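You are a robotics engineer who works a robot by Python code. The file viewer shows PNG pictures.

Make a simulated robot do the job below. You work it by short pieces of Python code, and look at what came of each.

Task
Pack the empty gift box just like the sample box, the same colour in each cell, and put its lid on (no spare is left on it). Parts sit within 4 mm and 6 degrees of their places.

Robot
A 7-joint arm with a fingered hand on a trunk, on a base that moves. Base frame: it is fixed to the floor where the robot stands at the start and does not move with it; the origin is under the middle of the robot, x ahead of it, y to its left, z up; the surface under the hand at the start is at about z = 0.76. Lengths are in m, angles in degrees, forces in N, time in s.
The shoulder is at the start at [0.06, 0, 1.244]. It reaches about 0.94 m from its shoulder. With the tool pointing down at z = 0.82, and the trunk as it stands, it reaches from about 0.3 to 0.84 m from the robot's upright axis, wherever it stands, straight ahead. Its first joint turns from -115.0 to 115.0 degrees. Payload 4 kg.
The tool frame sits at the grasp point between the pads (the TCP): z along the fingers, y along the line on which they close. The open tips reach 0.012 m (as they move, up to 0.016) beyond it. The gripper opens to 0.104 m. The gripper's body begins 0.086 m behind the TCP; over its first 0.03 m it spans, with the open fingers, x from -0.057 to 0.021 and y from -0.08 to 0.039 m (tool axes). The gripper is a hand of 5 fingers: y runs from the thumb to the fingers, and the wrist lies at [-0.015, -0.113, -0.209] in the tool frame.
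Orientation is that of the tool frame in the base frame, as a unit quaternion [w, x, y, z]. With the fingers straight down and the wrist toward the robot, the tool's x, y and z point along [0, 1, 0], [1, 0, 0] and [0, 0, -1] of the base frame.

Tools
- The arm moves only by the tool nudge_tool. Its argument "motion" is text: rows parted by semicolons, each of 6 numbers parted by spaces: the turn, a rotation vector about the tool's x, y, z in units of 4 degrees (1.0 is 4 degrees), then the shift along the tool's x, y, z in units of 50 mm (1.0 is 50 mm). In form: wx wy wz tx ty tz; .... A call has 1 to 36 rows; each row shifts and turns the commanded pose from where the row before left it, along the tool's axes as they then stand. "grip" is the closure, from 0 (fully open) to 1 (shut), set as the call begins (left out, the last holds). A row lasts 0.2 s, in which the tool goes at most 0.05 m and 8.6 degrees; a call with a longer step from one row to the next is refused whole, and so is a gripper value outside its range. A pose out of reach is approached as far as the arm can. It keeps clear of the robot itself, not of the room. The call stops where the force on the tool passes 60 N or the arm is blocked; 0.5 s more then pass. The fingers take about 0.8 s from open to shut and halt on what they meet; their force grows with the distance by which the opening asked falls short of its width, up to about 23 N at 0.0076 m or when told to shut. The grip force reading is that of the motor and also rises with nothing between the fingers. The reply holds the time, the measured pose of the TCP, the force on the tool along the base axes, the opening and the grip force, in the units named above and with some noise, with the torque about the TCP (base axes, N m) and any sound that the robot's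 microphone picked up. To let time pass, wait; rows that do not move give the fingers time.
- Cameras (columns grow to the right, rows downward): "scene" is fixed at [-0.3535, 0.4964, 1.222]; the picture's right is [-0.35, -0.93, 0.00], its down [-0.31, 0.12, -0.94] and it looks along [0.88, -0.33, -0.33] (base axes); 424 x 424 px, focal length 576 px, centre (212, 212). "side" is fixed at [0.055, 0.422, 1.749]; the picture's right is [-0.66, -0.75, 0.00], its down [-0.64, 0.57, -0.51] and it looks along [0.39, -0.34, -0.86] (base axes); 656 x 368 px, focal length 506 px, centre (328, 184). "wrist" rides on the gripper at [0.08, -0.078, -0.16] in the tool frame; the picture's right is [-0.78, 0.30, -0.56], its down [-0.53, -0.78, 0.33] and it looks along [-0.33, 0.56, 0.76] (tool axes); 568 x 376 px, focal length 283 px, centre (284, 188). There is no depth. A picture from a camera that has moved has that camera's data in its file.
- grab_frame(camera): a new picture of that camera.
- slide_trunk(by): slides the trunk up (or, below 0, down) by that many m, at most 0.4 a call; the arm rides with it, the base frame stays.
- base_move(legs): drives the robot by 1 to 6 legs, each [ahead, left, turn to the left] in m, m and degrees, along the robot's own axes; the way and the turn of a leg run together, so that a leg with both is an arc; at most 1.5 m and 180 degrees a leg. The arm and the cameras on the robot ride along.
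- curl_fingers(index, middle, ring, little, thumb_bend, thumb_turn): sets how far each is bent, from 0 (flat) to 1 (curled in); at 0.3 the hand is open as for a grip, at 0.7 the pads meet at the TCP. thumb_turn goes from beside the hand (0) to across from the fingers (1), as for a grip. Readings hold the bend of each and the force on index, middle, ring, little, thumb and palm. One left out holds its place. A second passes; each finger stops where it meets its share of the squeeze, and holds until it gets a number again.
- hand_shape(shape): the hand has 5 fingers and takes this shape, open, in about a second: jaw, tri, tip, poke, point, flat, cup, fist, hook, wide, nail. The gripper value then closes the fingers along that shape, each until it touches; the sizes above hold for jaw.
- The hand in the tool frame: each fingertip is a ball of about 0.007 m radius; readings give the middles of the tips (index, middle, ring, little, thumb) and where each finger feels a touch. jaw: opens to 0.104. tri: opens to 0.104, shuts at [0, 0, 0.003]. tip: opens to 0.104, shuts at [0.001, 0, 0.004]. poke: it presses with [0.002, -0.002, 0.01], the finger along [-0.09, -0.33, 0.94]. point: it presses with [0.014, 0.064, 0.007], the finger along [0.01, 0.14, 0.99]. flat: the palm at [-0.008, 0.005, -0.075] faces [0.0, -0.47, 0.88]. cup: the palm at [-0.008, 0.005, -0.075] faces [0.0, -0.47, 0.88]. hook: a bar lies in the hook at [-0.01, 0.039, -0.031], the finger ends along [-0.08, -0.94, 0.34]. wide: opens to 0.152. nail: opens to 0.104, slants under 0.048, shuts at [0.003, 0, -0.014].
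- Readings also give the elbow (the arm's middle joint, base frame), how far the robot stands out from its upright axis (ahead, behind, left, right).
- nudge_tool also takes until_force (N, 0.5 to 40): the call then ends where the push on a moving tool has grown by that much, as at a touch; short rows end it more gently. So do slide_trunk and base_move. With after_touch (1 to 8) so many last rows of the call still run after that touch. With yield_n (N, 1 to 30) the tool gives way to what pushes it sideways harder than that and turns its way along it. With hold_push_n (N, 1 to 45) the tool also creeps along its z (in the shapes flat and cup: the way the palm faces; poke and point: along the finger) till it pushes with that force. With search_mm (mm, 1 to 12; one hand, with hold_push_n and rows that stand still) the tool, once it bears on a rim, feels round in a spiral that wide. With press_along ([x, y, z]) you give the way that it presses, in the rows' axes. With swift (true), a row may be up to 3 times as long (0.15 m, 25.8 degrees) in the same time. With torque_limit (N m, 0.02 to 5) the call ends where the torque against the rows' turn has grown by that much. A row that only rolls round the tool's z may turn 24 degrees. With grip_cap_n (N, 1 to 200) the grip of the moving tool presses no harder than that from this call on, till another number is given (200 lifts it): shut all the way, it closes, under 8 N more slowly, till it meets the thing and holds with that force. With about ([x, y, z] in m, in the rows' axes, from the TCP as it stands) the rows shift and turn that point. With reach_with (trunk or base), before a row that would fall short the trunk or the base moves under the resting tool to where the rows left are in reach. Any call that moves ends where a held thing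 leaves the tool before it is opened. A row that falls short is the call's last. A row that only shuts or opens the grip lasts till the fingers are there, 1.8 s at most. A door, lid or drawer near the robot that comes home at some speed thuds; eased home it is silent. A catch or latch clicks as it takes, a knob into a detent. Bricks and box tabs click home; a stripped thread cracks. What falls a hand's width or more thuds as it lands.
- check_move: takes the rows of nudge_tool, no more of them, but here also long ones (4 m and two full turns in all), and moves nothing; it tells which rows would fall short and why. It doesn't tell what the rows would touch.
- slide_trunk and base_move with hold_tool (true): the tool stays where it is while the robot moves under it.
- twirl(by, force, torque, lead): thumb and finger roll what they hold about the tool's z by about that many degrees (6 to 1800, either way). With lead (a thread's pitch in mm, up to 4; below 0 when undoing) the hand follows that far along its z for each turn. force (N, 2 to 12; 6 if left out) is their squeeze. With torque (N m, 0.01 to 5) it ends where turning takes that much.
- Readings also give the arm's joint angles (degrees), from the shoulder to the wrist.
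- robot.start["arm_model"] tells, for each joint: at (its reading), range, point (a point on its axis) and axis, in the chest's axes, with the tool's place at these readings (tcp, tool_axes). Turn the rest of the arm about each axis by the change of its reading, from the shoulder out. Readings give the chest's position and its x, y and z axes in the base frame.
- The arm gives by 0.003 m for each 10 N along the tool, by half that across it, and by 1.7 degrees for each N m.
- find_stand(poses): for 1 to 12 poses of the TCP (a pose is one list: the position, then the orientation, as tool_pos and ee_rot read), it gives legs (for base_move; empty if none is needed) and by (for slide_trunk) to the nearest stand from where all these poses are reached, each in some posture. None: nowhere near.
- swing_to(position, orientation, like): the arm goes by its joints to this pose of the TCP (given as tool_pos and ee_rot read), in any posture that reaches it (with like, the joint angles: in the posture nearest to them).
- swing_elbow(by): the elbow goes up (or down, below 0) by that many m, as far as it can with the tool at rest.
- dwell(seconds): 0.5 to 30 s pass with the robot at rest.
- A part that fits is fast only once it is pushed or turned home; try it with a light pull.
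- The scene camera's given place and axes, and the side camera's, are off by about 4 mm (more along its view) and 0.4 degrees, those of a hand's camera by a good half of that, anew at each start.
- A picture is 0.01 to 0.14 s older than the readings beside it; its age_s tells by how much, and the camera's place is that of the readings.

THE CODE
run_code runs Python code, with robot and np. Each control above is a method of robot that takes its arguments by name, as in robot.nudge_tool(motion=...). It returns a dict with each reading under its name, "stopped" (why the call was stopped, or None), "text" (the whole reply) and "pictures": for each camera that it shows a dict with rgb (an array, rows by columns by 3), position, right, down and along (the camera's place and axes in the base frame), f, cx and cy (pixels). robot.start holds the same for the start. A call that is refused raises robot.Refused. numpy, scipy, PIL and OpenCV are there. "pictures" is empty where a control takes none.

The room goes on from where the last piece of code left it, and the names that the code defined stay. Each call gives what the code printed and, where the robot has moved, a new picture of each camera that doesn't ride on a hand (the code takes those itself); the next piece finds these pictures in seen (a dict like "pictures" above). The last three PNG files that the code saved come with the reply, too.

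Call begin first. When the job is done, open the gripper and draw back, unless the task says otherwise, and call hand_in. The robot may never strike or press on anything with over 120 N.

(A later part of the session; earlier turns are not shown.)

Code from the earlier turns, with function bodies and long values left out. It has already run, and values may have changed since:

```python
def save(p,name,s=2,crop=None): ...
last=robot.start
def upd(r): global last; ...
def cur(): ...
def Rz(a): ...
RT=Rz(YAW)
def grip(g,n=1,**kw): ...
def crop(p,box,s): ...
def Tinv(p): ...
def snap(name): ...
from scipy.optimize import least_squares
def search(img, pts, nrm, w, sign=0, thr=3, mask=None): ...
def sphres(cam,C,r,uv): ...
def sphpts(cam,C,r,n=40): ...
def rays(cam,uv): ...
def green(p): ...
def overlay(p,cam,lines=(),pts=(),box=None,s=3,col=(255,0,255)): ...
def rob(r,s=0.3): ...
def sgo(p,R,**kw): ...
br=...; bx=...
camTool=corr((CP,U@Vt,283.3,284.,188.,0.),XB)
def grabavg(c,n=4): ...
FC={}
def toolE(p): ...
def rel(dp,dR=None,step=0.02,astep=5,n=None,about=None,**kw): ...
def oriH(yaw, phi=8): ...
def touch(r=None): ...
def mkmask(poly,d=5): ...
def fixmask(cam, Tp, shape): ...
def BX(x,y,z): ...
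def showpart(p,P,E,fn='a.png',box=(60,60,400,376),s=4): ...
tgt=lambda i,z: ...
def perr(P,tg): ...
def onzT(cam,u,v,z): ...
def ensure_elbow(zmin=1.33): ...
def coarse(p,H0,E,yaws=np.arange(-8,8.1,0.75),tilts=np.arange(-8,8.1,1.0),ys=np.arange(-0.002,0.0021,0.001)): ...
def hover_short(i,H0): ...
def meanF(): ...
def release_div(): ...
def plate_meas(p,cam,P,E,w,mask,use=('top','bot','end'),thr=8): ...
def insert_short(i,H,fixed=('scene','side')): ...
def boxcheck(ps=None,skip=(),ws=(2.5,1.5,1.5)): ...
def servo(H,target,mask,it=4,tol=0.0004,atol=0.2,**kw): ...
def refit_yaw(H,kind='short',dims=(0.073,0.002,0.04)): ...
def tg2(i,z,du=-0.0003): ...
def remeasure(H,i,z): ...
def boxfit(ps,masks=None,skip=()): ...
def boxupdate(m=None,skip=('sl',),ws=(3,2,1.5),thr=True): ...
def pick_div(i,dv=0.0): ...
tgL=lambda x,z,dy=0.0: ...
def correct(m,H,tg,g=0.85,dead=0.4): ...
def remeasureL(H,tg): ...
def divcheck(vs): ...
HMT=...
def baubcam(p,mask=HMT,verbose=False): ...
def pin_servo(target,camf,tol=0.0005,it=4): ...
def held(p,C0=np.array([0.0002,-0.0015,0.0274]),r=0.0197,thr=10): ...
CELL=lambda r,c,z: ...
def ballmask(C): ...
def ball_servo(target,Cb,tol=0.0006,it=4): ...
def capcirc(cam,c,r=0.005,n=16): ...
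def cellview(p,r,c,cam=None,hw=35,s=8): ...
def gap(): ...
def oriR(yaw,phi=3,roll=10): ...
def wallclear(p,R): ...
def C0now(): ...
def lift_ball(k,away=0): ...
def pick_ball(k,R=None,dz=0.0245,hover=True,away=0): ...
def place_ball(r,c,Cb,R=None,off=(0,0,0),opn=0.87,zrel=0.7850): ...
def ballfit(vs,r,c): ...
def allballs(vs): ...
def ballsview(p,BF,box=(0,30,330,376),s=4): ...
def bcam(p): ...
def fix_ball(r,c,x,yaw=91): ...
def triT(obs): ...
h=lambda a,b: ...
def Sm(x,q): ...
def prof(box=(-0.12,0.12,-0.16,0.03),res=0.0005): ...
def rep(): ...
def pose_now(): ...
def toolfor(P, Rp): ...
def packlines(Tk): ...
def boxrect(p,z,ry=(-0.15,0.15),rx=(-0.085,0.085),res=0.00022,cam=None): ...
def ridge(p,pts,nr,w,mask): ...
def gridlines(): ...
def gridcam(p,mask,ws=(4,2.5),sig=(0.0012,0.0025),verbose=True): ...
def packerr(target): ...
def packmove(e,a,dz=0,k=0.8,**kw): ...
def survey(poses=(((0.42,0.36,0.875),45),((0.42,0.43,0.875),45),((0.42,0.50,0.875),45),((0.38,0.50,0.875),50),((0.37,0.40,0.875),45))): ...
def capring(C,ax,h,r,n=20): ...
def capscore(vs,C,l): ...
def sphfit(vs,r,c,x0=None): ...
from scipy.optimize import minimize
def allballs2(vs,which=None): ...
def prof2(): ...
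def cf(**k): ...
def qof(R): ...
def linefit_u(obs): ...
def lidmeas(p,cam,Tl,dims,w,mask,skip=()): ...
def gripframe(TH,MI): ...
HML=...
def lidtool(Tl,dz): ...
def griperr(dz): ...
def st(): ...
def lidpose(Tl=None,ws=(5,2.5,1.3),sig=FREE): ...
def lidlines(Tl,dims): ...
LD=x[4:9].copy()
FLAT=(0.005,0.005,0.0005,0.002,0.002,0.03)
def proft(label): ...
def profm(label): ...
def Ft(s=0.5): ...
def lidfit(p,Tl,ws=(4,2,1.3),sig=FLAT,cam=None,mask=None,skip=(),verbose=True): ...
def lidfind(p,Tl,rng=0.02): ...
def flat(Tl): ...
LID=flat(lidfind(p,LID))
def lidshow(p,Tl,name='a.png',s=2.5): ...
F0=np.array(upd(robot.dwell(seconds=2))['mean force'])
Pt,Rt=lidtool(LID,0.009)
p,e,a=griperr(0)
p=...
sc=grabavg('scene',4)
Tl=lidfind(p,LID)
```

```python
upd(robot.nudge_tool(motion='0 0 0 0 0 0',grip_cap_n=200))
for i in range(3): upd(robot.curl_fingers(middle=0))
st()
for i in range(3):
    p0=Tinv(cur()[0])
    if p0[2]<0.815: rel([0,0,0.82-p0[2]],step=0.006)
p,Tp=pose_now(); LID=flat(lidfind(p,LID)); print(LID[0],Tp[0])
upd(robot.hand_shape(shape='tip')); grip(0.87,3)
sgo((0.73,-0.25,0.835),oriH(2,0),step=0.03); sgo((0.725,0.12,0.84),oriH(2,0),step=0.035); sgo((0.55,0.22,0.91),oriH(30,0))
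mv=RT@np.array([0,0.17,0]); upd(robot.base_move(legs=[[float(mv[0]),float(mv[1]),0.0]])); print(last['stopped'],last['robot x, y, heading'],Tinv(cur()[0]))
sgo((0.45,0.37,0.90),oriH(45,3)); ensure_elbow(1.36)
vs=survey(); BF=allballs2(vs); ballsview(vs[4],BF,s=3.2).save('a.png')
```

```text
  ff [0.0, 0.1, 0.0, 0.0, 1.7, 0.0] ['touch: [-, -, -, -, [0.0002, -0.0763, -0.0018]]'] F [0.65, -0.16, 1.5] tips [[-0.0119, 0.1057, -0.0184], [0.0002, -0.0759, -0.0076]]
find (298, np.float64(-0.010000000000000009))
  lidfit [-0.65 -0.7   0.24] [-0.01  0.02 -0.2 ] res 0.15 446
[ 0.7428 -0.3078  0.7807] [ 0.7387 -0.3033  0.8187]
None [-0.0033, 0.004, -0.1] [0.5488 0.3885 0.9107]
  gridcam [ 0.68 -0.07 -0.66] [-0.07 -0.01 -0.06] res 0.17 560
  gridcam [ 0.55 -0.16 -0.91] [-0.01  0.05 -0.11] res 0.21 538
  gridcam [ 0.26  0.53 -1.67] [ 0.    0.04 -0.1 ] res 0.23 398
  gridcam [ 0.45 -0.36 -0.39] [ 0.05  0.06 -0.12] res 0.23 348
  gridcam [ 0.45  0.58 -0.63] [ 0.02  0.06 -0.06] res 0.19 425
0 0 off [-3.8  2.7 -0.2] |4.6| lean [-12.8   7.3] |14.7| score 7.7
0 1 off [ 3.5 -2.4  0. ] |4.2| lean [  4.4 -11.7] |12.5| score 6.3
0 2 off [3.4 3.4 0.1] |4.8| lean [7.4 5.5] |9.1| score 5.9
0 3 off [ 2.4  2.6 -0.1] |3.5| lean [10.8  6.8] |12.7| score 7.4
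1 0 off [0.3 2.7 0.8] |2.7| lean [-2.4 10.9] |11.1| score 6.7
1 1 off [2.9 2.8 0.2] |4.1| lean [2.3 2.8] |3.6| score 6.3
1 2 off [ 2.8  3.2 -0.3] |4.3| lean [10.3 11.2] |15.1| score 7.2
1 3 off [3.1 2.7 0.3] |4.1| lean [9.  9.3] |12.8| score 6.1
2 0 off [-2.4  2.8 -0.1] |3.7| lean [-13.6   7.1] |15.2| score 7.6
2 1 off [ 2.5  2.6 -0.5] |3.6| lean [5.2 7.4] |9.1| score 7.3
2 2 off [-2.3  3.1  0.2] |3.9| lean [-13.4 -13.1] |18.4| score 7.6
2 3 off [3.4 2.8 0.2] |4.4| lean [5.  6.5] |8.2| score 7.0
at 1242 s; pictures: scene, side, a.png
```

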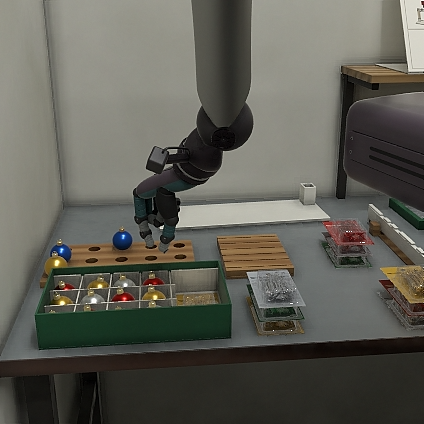

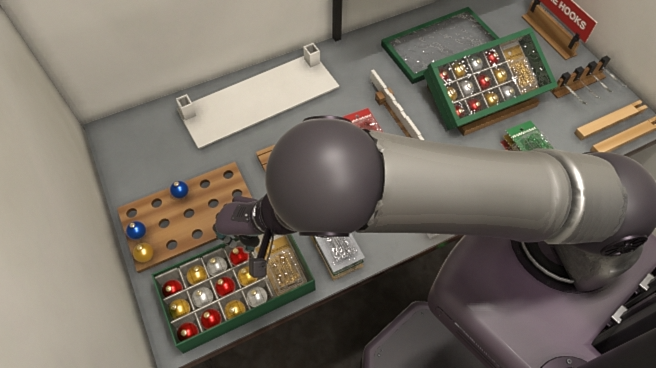

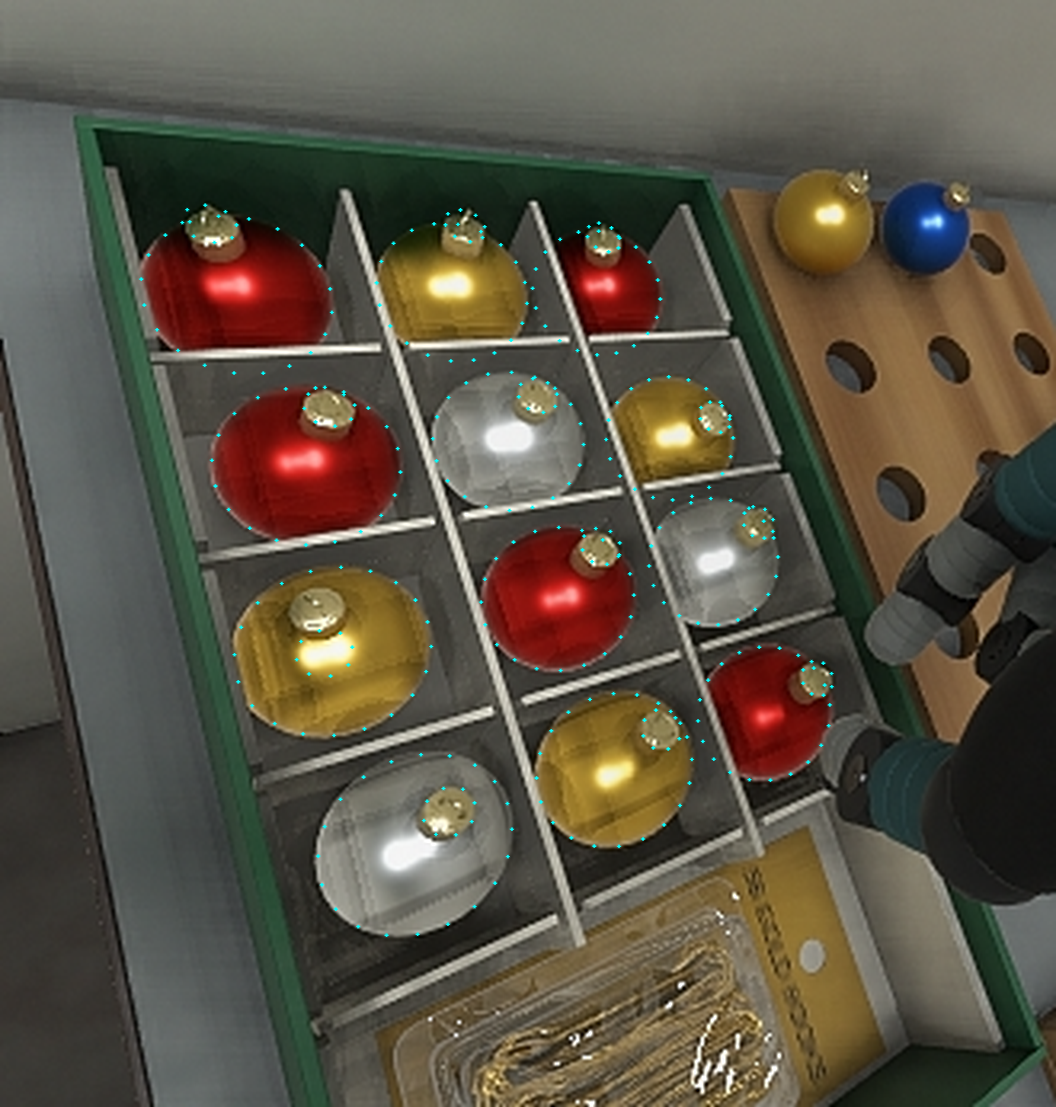

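```python
upd(robot.hand_shape(shape='poke')); rep()
def captop(r,c,x):
    ax=np.r_[x[3:],1]; ax/=np.linalg.norm(ax); return CELL(r,c,0.7833)+np.r_[x[:2],0]+0.0257*ax,ax
RK=oriH(42,0); TIP=np.array(last['fingertips'][0]); print(TIP)
K,ax=captop(1,3,BF[1,3])
sgo(K+[0,0,0.05]-RT.T@RK@TIP,RK); sgo(K+[0,0,0.007+0.010]-RT.T@RK@TIP,RK,step=0.015); print(last['joint angles'],last['elbow'])
p=snap('t'); gridcam(p,HMT); Tp=toolE(p); print((Tp[0]+Tp[1]@TIP-K)*1000)
overlay(p,p['cam'],[],pts=sphpts(camTool,TIP,0.007,20)[0],box=(0,0,420,376),s=3).save('a.png')
crop(grabavg('scene',3),(90,190,230,330),6).save('b.png')
```

```text
poke [0.68, 0.92, 0.92, 0.92, 1.0, 0.95] [[0.0024, 0.0049, 0.0039], [-0.0093, -0.004, -0.0459], [-0.0247, -0.0069, -0.0501], [-0.0381, -0.0094, -0.055], [0.01, -0.0007, -0.039]] 0.0
[0.0024 0.0049 0.0039]
[-62.4, 71.2, -25.7, 106.2, -9.3, -28.4, 43.6] [0.2137, 0.2959, 1.3564]
  gridcam [ 0.32 -0.67  0.02] [-0.01  0.03 -0.08] res 0.20 388
[ 0.3551 -0.7899 16.9278]
at 1246 s; pictures: scene, side, a.png, b.png
```

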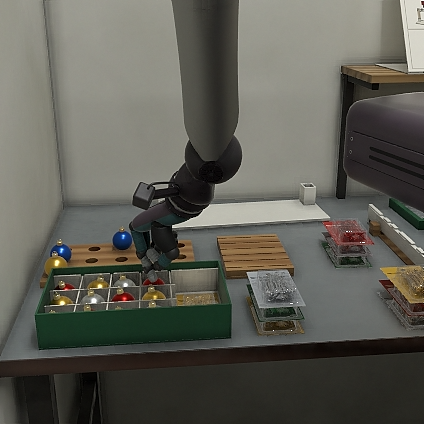

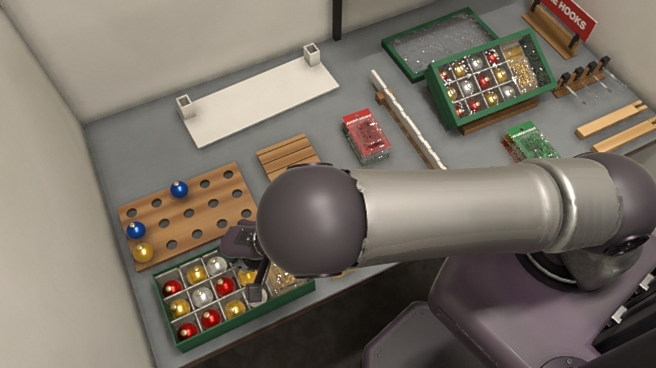

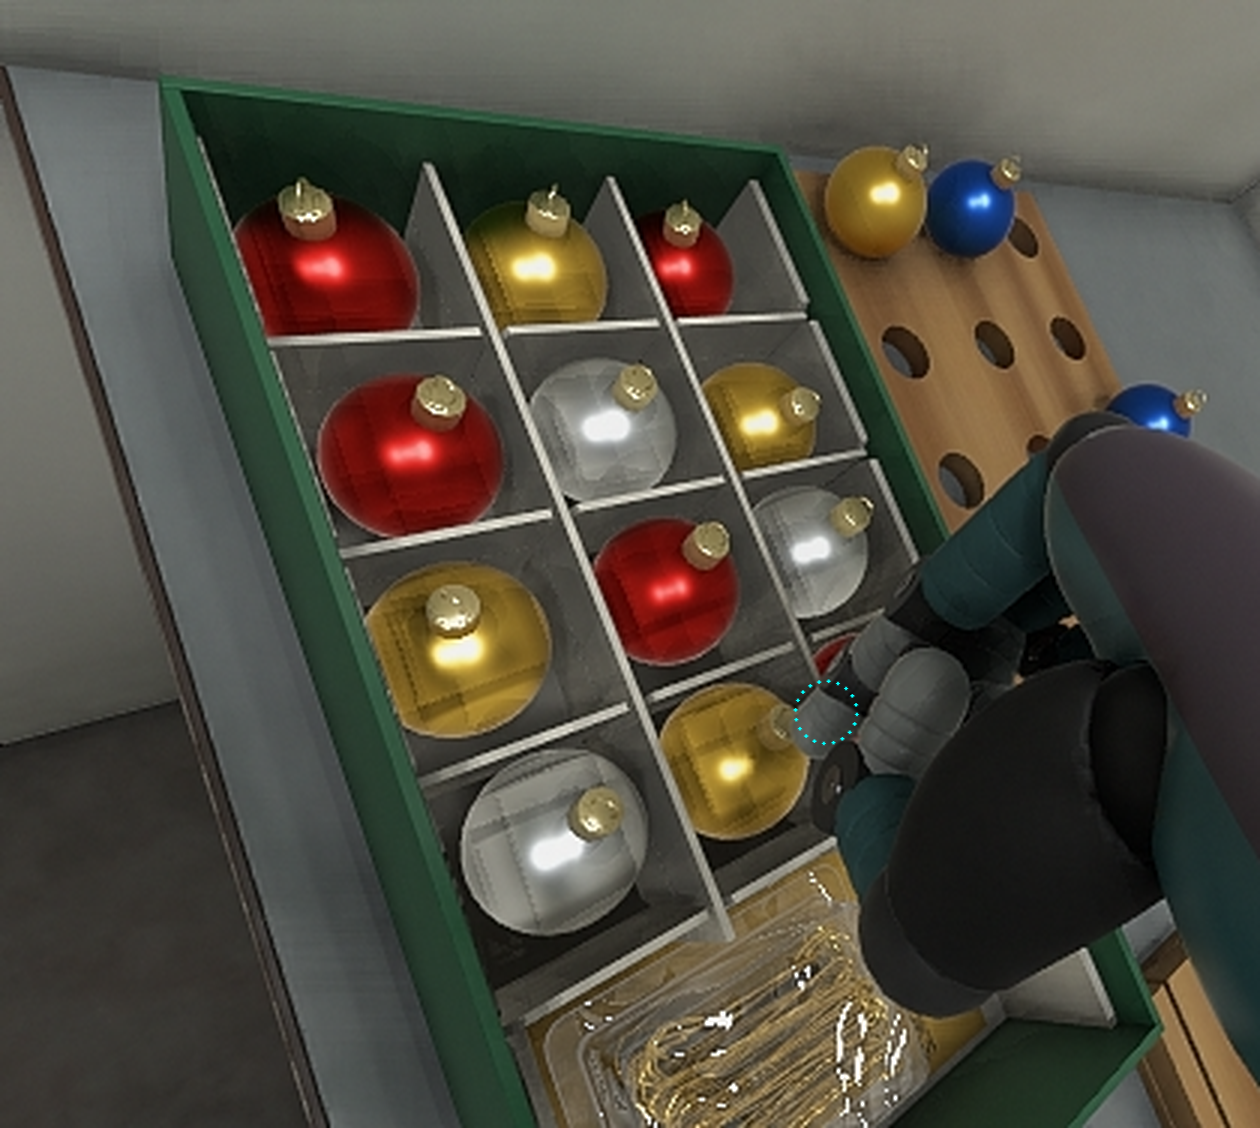

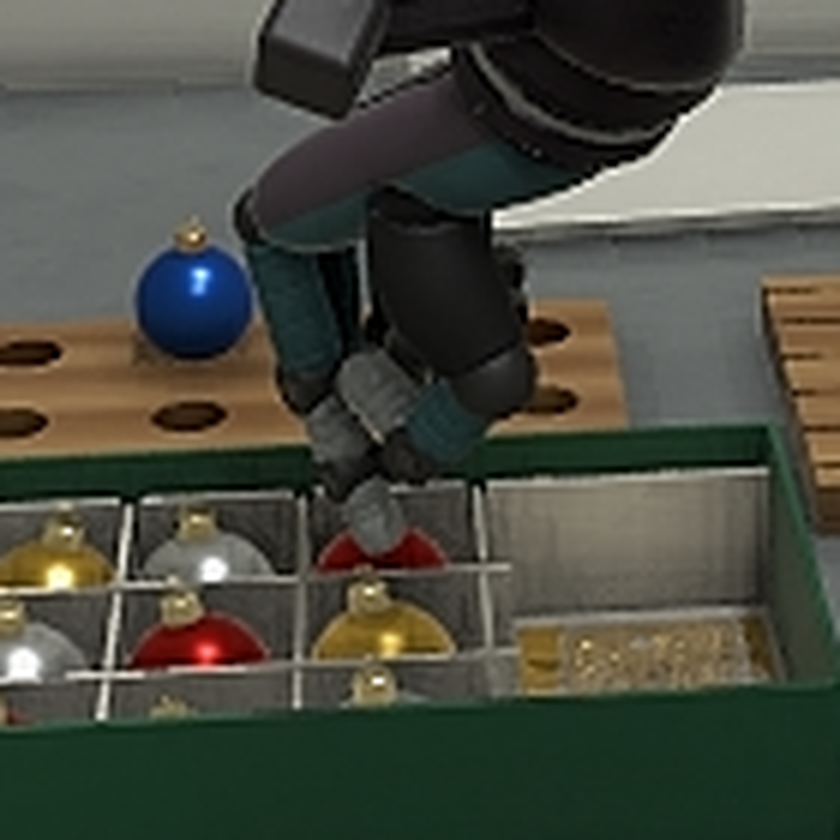

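```python
rel([0,0,0.035],step=0.015)
upd(robot.hand_shape(shape='point')); upd(robot.dwell(seconds=0.5)); rep(); TIP=np.array(last['fingertips'][0])
RK=oriH(42,0)
sgo(K+[0,0,0.045]-RT.T@RK@TIP,RK); sgo(K+[0,0,0.007+0.010]-RT.T@RK@TIP,RK,step=0.015); print(last['joint angles'],last['elbow'])
p=snap('t'); gridcam(p,HMT); Tp=toolE(p); print((Tp[0]+Tp[1]@TIP-K)*1000)
overlay(p,p['cam'],[],pts=sphpts(camTool,TIP,0.007,20)[0],box=(0,0,420,376),s=3).save('a.png')
sc=grabavg('scene',3); overlay(sc,FC['scene'],[],pts=sphpts(FC['scene'],Tp[0]+Tp[1]@TIP,0.007,12)[0],box=(110,200,250,340),s=6).save('b.png')
```

```text
point [0.29, 1.0, 1.0, 1.0, 0.99, 0.87] [[0.0142, 0.0622, 0.0002], [-0.01, -0.006, -0.058], [-0.025, -0.0089, -0.0619], [-0.0368, -0.0088, -0.067], [0.0179, 0.0311, -0.0273]] 0.0
[-66.1, 72.5, -26.5, 115.7, -5.9, -37.8, 44.1] [0.194, 0.3066, 1.3508]
  gridcam [ 0.06 -0.63  0.1 ] [ 0.05  0.09 -0.09] res 0.24 318
[-1.2665  0.5768 16.8327]
at 1251 s; pictures: scene, side, a.png, b.png
```

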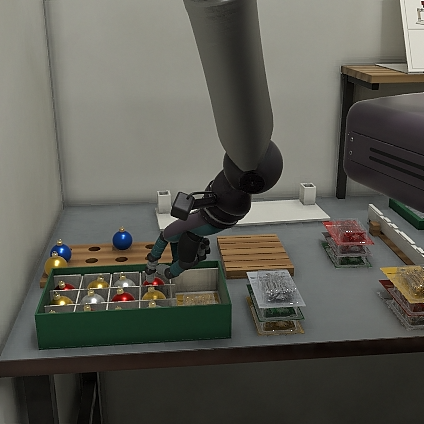

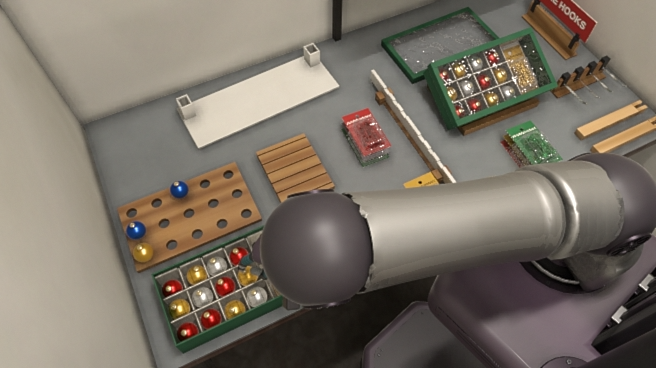

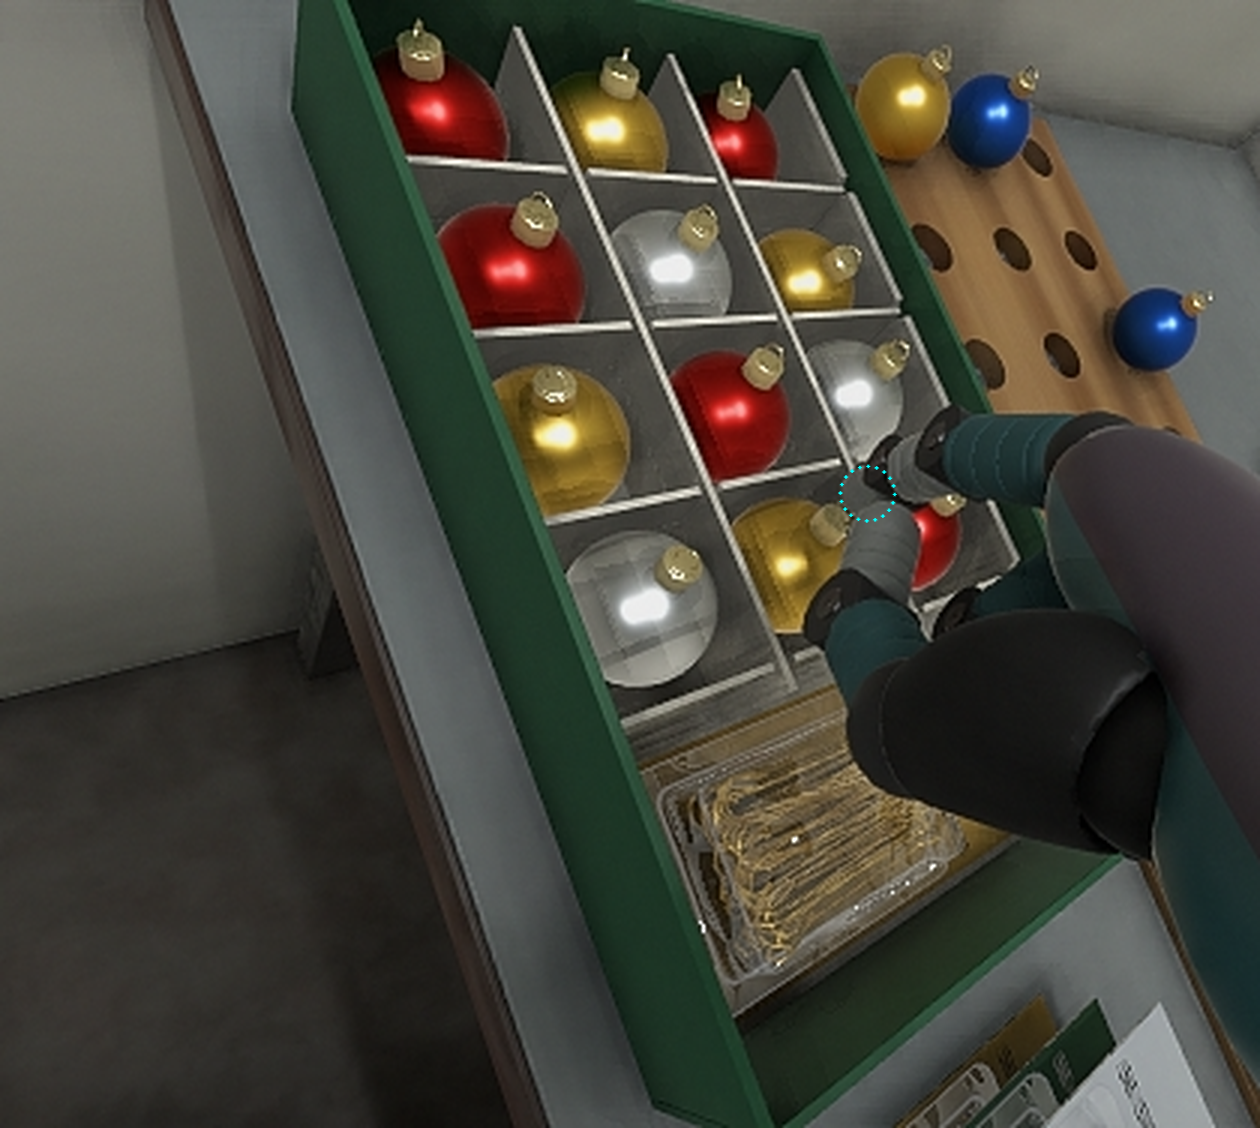

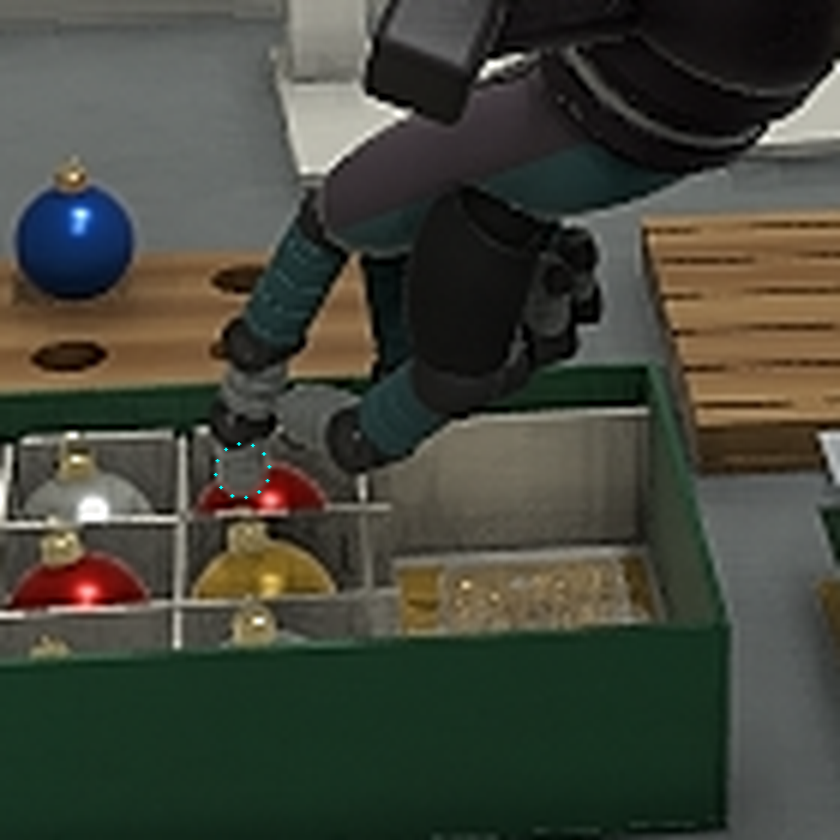

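```python
HPT=mkmask([(279,160),(290,146),(312,134),(365,134),(568,200),(568,376),(400,300),(330,283),(283,255),(276,220),(267,205),(280,185)],5)
def ball1(p,r,c,x0,ws=(4,2.5,1.3)):
    C0=CELL(r,c,0.7833); Rb=Rz(bx[2]); x=np.array(x0[:2],float); cam=p['cam']; green(p)
    for w in ws:
        C=C0+np.r_[x,0]; pts,nr=sphpts(cam,C,br,80); o,ok=search(p['col'],pts,nr,w,0,10,HPT)
        d=rays(cam,o); q=(cam[0]+d*((0.804-cam[0][2])/d[:,2:])-C0)@Rb; ok&=(np.abs(q[:,:2]).max(1)<0.0205)
        q=(cam[0]+d*((0.8175-cam[0][2])/d[:,2:])-BX(0,0,0))@Rb; ok&=(np.abs(q[:,0])<0.072)&(np.abs(q[:,1])<0.135)
        f=lambda y: np.r_[(y-x0[:2])/0.004,rob(sphres(cam,C0+np.r_[y,0],br,o[ok]))/0.5]
        x=least_squares(f,x,x_scale='jac').x
    p['bo']=o[ok]; return x,int(ok.sum())
def tipnow():
    p=snap('t'); gridcam(p,HPT,verbose=False); Tp=toolE(p); return p,Tp[0]+Tp[1]@TIP
def ff(): return last['finger forces'][0]
def roll_ball(r,c,x,goal=(0,0),v=True,first=True):
    K,ax=captop(r,c,x); Tc=K+0.0066*ax
    if first:
        sgo(np.r_[Tc[:2],0.838]-RT.T@RK@TIP,RK,step=0.03); sgo(Tc+[0,0,0.0075]-RT.T@RK@TIP,RK,step=0.01)
    p,t=tipnow(); e=t-Tc
    rel([-e[0]*0.85,-e[1]*0.85,0.002-e[2]],step=0.002); p,t=tipnow(); e=t-Tc
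    if v: print('  above',(e*1000).round(1),ff())
    k=0
    while ff()<0.25 and k<8:
        dxy=-e[:2]*0.6 if (k==0 and np.abs(e[:2]).max()>0.0008) else np.zeros(2)
        rel([dxy[0],dxy[1],-min(0.0012,max(0.0006,e[2]-0.0006*k-0.0003))],step=0.001); k+=1
    p,t=tipnow(); b,n=ball1(p,r,c,x[:2])
    if v: print('  touch',k,((t-Tc)*1000).round(1),ff(),'ball',(b*1000).round(1),n,touch())
    if ff()<0.25: rel([0,0,0.02],step=0.005); return None
    if np.linalg.norm(b-x[:2])>0.002 or n<12: b=x[:2].copy()
    for it in range(3):
        d=np.array(goal)-b
        if np.linalg.norm(d)<0.0005: break
        g=0.85 if it==0 else 0.8; dz=0.00035 if ff()>0.9 else (-0.0003 if ff()<0.25 else 0)
        rel([d[0]*2.3*g,d[1]*2.3*g,dz],step=0.0012)
        p,t=tipnow(); b,n=ball1(p,r,c,b+d*g*0.9)
        if v: print('  drag',((t-Tc)*1000).round(1),ff(),'ball',(b*1000).round(1),n)
    rel([0,0,0.004],step=0.001); rel([0,0,0.016],step=0.008)
    p,t=tipnow(); b,n=ball1(p,r,c,b); print((r,c),'after',(b*1000).round(1),n,'t',last['time'])
    return p,b
p,b=roll_ball(1,3,BF[1,3],first=False)
overlay(p,p['cam'],[],pts=p['bo'],box=(180,110,380,290),s=5).save('a.png')
for s_ in (5,10,20,30):
    upd(robot.dwell(seconds=s_)); p,t=tipnow(); b,n=ball1(p,1,3,b); print(last['time'],(b*1000).round(2),n)
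overlay(p,p['cam'],[],pts=p['bo'],box=(180,110,380,290),s=5).save('b.png')
```

```text
above [-0.1  0.6  1.9] 0.0
  touch 2 [0.3 0.3 0. ] 0.5 ball [4.1 3.5] 14 ['touch: [[0.0139, 0.0616, 0.0045], -, -, -, -]']
  drag [-8.5 -6.3  0.6] 0.2 ball [0.2 0.4] 13
(1, 3) after [ 0.8 -0.1] 24 t 1261.3
1266.8 [ 0.76 -0.04] 24
1277.3 [0.74 0.01] 24
1297.8 [ 0.87 -0.12] 24
1328.4 [0.68 0.01] 24
at 1328 s; pictures: scene, side, a.png, b.png
```

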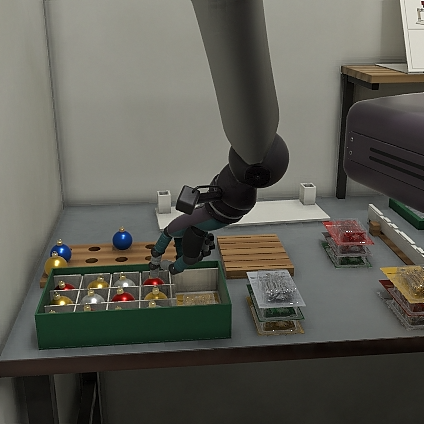

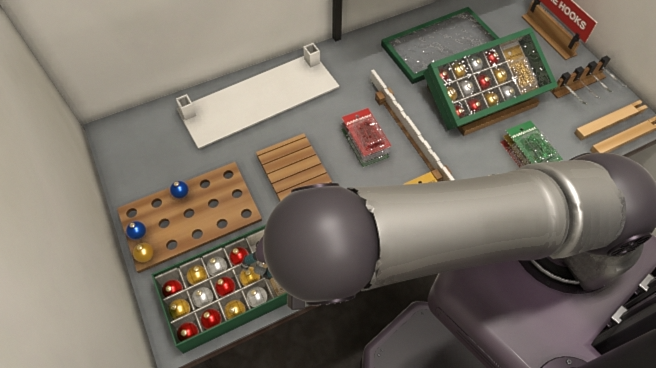

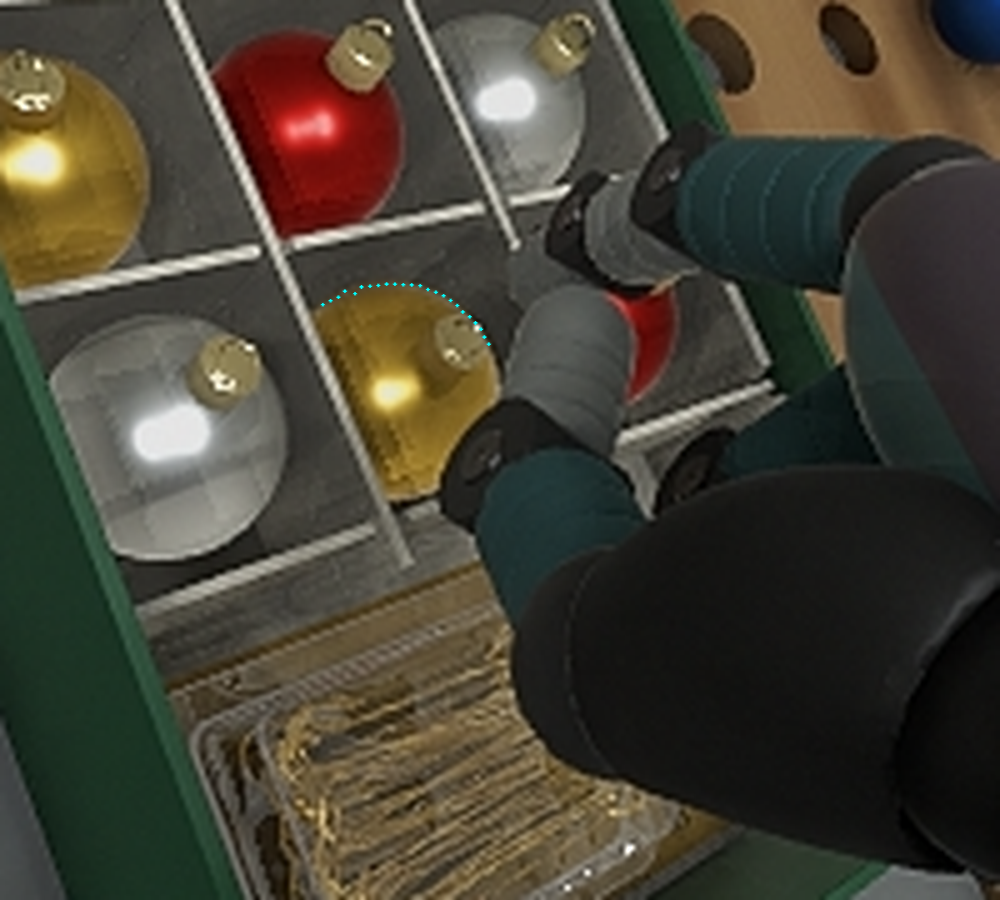

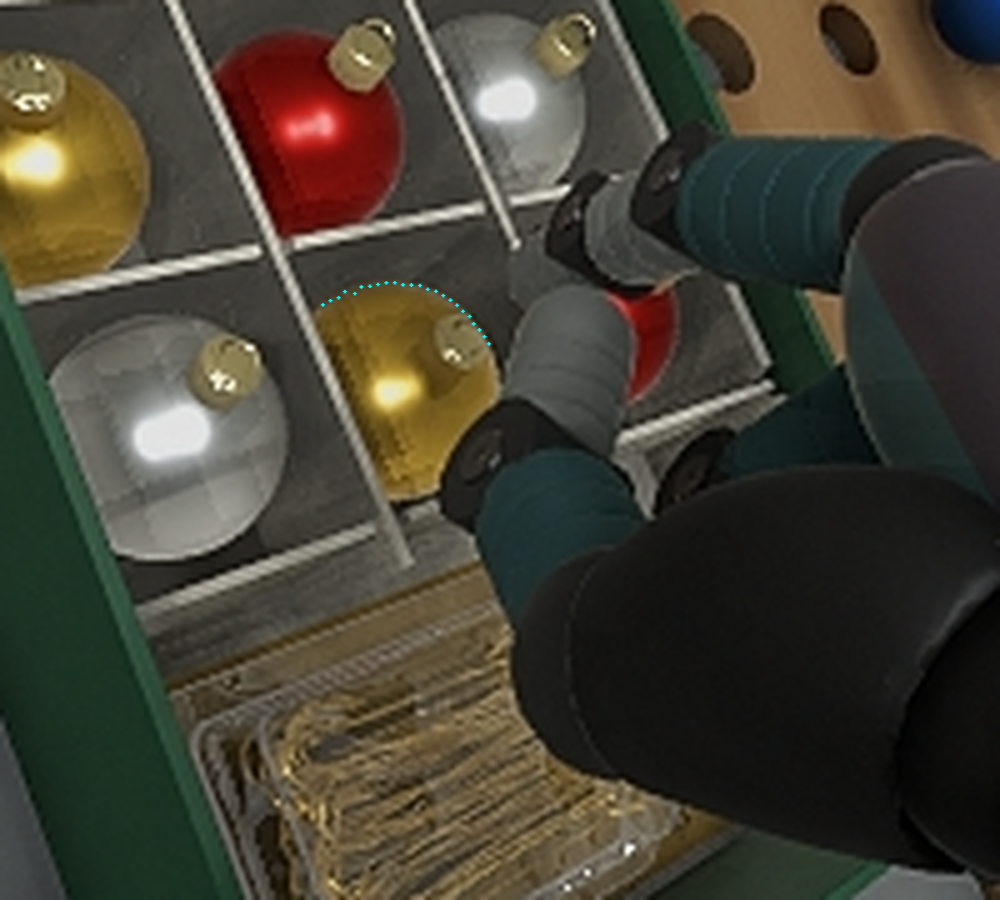

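```python
def allballs2(vs,which=None,verbose=True):
    out={}
    for r,c in which or [(r,c) for r in range(3) for c in range(4)]:
        x=sphfit(vs,r,c); C=CELL(r,c,0.7833)+x; l0=x[:2]/br
        g=np.linspace(-0.15,0.15,13); sc=np.array([[capscore(vs,C,l0+(a,b)) for b in g] for a in g]); i,j=np.unravel_index(sc.argmax(),sc.shape); l1=l0+[g[i],g[j]]
        l=minimize(lambda l:-capscore(vs,C,l),l1,method='Nelder-Mead',options=dict(xatol=1e-3,initial_simplex=l1+np.array([[0,0],[.012,0],[0,.012]]))).x
        out[r,c]=np.r_[x,l]
        if verbose: print(r,c,'off',(x*1000).round(1),'|%.1f|'%(np.linalg.norm(x[:2])*1000),'lean',np.degrees(np.arctan(l)).round(1),'|%.1f|'%np.degrees(np.arctan(np.linalg.norm(l))),'score %.1f'%sc.max())
    return out
BF.update(allballs2(vs,[(2,2),(0,2)]))
def roll_ball(r,c,x,v=True):
    K,ax=captop(r,c,x); Tc=K+0.0066*ax
    roll=-(0.25*x[:2]+0.75*br*np.arctan(x[3:]))      # wanted shift of the ball's middle
    sgo(np.r_[Tc[:2],0.838]-RT.T@RK@TIP,RK,step=0.03); sgo(Tc+[0,0,0.0075]-RT.T@RK@TIP,RK,step=0.01)
    p,t=tipnow(); e=t-Tc
    rel([-e[0]*0.85,-e[1]*0.85,0.002-e[2]],step=0.002); p,t=tipnow(); e=t-Tc
    b0,n0=ball1(p,r,c,x[:2]); k=0
    while ff()<0.25 and k<7:
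        dxy=-e[:2]*0.6 if (k==0 and np.abs(e[:2]).max()>0.0008) else np.zeros(2)
        rel([dxy[0],dxy[1],-min(0.0012,max(0.0006,e[2]-0.0006*k-0.0003))],step=0.001); k+=1
    p,t0=tipnow(); b,n=ball1(p,r,c,b0); t=t0
    if v: print((r,c),'roll',(roll*1000).round(1),'touch',k,((t-Tc)*1000).round(1),ff(),'ball',(b0*1000).round(1),(b*1000).round(1),n)
    if ff()<0.2: rel([0,0,0.02],step=0.005); print('  no touch'); return None
    for it in range(3):
        d=roll*2.32-(t-t0)[:2]
        if np.linalg.norm(d)<0.0009: break
        g=0.9 if it==0 else 0.7; dz=0.0004 if ff()>1.0 else (-0.0003 if ff()<0.25 else 0)
        rel([d[0]*g,d[1]*g,dz],step=0.0012)
        p,t=tipnow(); b,n=ball1(p,r,c,b0+(t-t0)[:2]/2.32)
        if v: print('  drag',((t-t0)*1000).round(1),ff(),'ball moved',((b-b0)*1000).round(1),n)
    rel([0,0,0.004],step=0.001); rel([0,0,0.018],step=0.008)
    p,t=tipnow(); b,n=ball1(p,r,c,b); print('  after: moved',((b-b0)*1000).round(1),n)
    return p
for rc in [(0,3),(2,3),(2,2),(1,2),(0,2)]: p=roll_ball(*rc,BF[rc])
save(p,'a.png',2)
```

```text
2 2 off [-2.3  3.1  0.2] |3.9| lean [-12.2   9.1] |15.0| score 7.3
0 2 off [3.4 3.4 0.1] |4.8| lean [7.4 5.5] |9.1| score 6.0
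(0, 3) roll [-3.3 -2.4] touch 3 [-0.   0.1 -0.1] 0.4 ball [3.1 2.5] [2.7 2.4] 16
  drag [-7.4 -5.   0.4] 1.4 ball moved [-3.8 -2. ] 13
  after: moved [-2.6 -1.9] 26
(2, 3) roll [-2.1 -2.4] touch 2 [ 0.5 -0.4 -0.3] 0.4 ball [3.7 3.7] [3.7 3.7] 12
  drag [-4.6 -5.4  0.1] 1.2 ball moved [-1.4 -2.4] 10
  after: moved [-1.6 -3. ] 25
(2, 2) roll [ 3.7 -3.1] touch 4 [ 0.2  0.1 -0.9] 0.5 ball [-3.3  3.3] [-3.1  4.2] 1
  drag [ 7.4 -5.7  0.7] 2.2 ball moved [ 4.7 -2.4] 8
  drag [ 8.5 -6.7  0.4] 1.8 ball moved [ 6.4 -2.1] 9
  after: moved [ 5.7 -3. ] 20
(1, 2) roll [-3.3 -3.7] touch 3 [ 0.  -0.  -0.7] 0.8 ball [3.7 2.9] [3.6 2.9] 15
  drag [-6.4 -7.2  0.1] 1.9 ball moved [-3.  -2.4] 13
  drag [-7.3 -8.2  0.6] 1.5 ball moved [-3.7 -4.2] 12
  after: moved [-3.  -3.6] 25
(0, 2) roll [-2.7 -2.2] touch 4 [ 0.2  1.2 -1.1] 0.2 ball [3.2 3.8] [2.9 3.6] 16
  drag [-5.7 -4.2 -0.1] 1.5 ball moved [-3.  -1.4] 14
  drag [-6.3 -5.1  0.2] 1.1 ball moved [-3.1 -2. ] 13
  after: moved [-2.8 -2.8] 27
at 1391 s; pictures: scene, side, a.png
```

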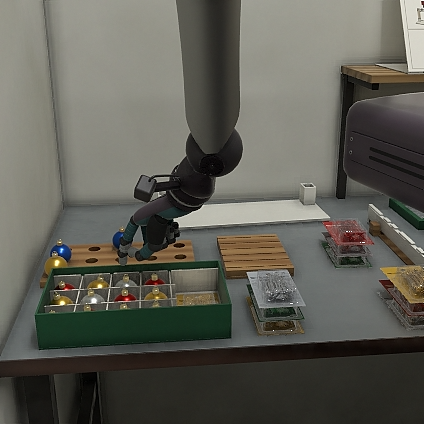

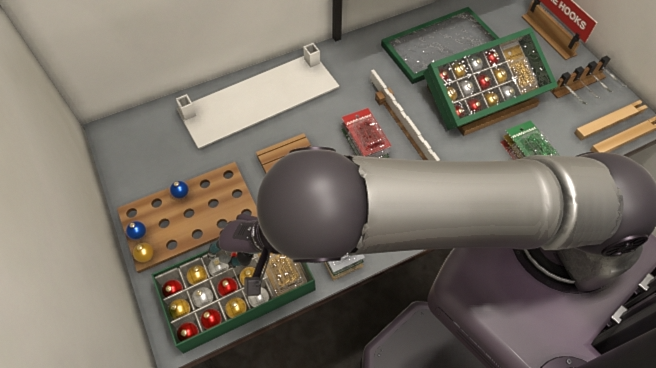

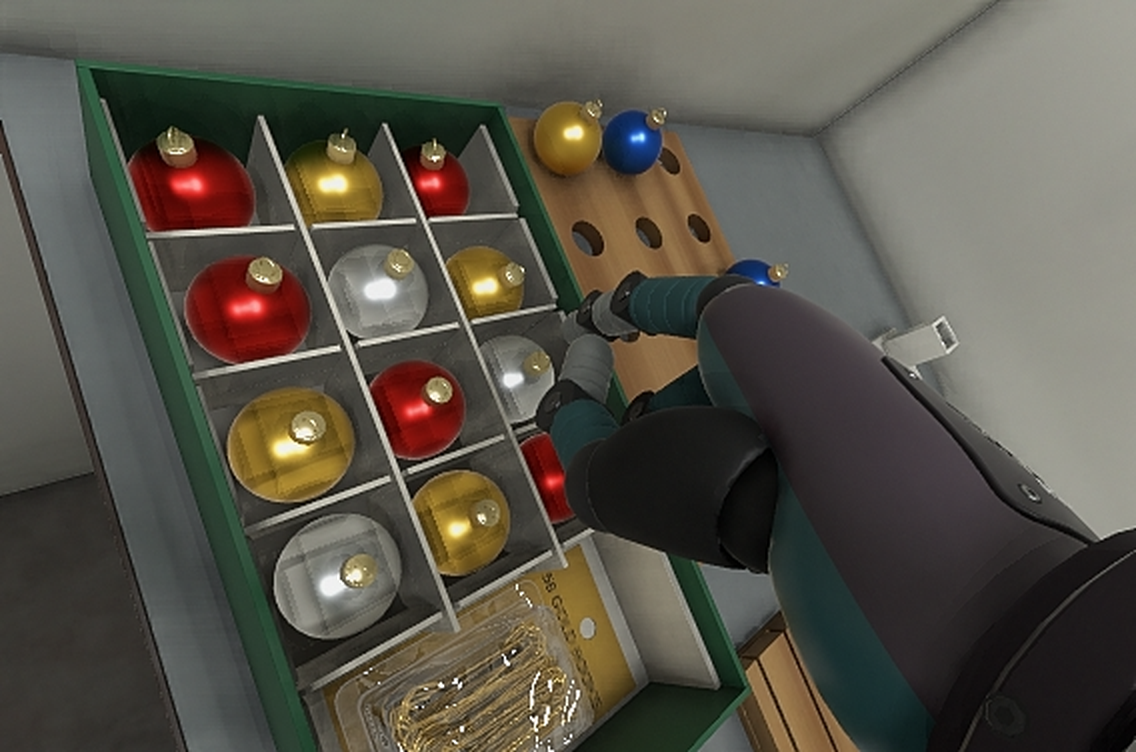

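```python
for rc in [(0,1),(1,1),(2,1),(2,0),(1,0),(0,0)]:
    p=roll_ball(*rc,BF[rc]); print('   elbow',Tinv(last['elbow']).round(2))
    if Tinv(last['elbow'])[1]>0.5: raise Exception('elbow')
rel([0,-0.03,0.04],step=0.02)
upd(robot.hand_shape(shape='tip')); grip(0.87,3)
vs=survey(); BF=allballs2(vs); ballsview(vs[4],BF,s=3.2).save('a.png')
```

```text
(0, 1) roll [-2.   3.6] touch 3 [ 0.3  0.1 -0.6] 0.4 ball [ 3.8 -2.2] [ 3.8 -2.2] 20
  drag [-4.5  6.1 -0.4] 1.2 ball moved [-1.4  2.3] 15
  drag [-4.2  8.4  0.4] 0.9 ball moved [-1.9  3.5] 12
  after: moved [-1.8  3.4] 28
   elbow [0.12 0.34 1.36]
(1, 1) roll [-1.3 -1.4] touch 2 [ 0.1  0.4 -0.6] 0.5 ball [3.2 3.3] [2.7 3.6] 15
  drag [-2.4 -2.9  0.3] 0.2 ball moved [-1.4 -1.2] 14
  after: moved [-0.8 -1.8] 28
   elbow [0.08 0.35 1.37]
(2, 1) roll [-2.  -2.5] touch 2 [0.2 0.2 0.1] 0.1 ball [2.2 2.2] [2.3 2.3] 10
  no touch
   elbow [0.04 0.35 1.36]
(2, 0) roll [ 4.1 -2.5] touch 3 [-0.   0.  -1.4] 0.9 ball [-2.3  3.1] [-2.3  3.2] 1
  drag [ 7.9 -5.8  0.7] 2.2 ball moved [ 2.7 -2.2] 8
  drag [ 9.7 -5.7  1.1] 1.7 ball moved [ 3.  -2.5] 8
  after: moved [ 2.9 -2.6] 20
   elbow [0.02 0.34 1.35]
(1, 0) roll [ 0.5 -3.4] touch 3 [ 1.3  0.5 -0.8] 0.3 ball [1.6 2.9] [1.3 2.7] 10
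  drag [ 0.6 -7.9  0.3] 1.0 ball moved [-1.8 -2.7] 13
  after: moved [-0.3 -3. ] 23
   elbow [0.08 0.35 1.36]
(0, 0) roll [ 4.2 -2.5] touch 4 [ 0.1  0.2 -1. ] 0.7 ball [-2.8  2.9] [-2.4  2.9] 5
  drag [ 8.1 -5.4  0.6] 1.0 ball moved [ 3.4 -2.5] 11
  drag [ 9.3 -6.   0.3] 1.2 ball moved [ 4.6 -2.1] 13
  after: moved [ 2.1 -3.3] 24
   elbow [0.12 0.34 1.36]
  gridcam [ 0.17 -0.35  0.09] [-0.07  0.01 -0.14] res 0.23 555
  gridcam [ 0.39  0.65 -1.58] [-0.04 -0.   -0.07] res 0.22 541
  gridcam [ 0.63  0.39 -1.17] [ 0.04  0.04 -0.07] res 0.19 399
  gridcam [ 0.48 -0.93 -0.49] [ 0.02  0.06 -0.05] res 0.21 344
  gridcam [ 0.52 -0.64 -0.31] [-0.07  0.01 -0.12] res 0.22 428
0 0 off [-0.4 -0.7 -0.4] |0.8| lean [-2.7 -2.2] |3.4| score 7.6
0 1 off [1.4 1.  0.4] |1.7| lean [-1.3 -1.9] |2.3| score 6.5
0 2 off [0.1 0.9 0.2] |0.9| lean [-1.2 -2.6] |2.8| score 6.7
0 3 off [-0.5  0.8 -0.1] |0.9| lean [2.4 1.2] |2.7| score 7.3
1 0 off [ 0.8 -0.7  0.7] |1.1| lean [-0.5  1.3] |1.4| score 7.1
1 1 off [1.7 1.5 0.6] |2.2| lean [-1.2 -1.7] |2.1| score 6.3
1 2 off [-0.5 -0.4 -0.4] |0.6| lean [0.8 0. ] |0.8| score 7.6
1 3 off [0.3 0.  0.3] |0.3| lean [-1.7  0. ] |1.7| score 7.5
2 0 off [ 1.9  0.4 -0. ] |2.0| lean [-1.7  0.4] |1.8| score 7.6
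2 1 off [ 2.4  2.7 -0.4] |3.6| lean [5.1 7.8] |9.3| score 7.3
2 2 off [ 1.7  0.2 -0. ] |1.7| lean [-1.7 -0.6] |1.8| score 7.5
2 3 off [1.6 0.8 0.2] |1.8| lean [-1.9 -1.8] |2.6| score 6.6
at 1469 s; pictures: scene, side, a.png
```

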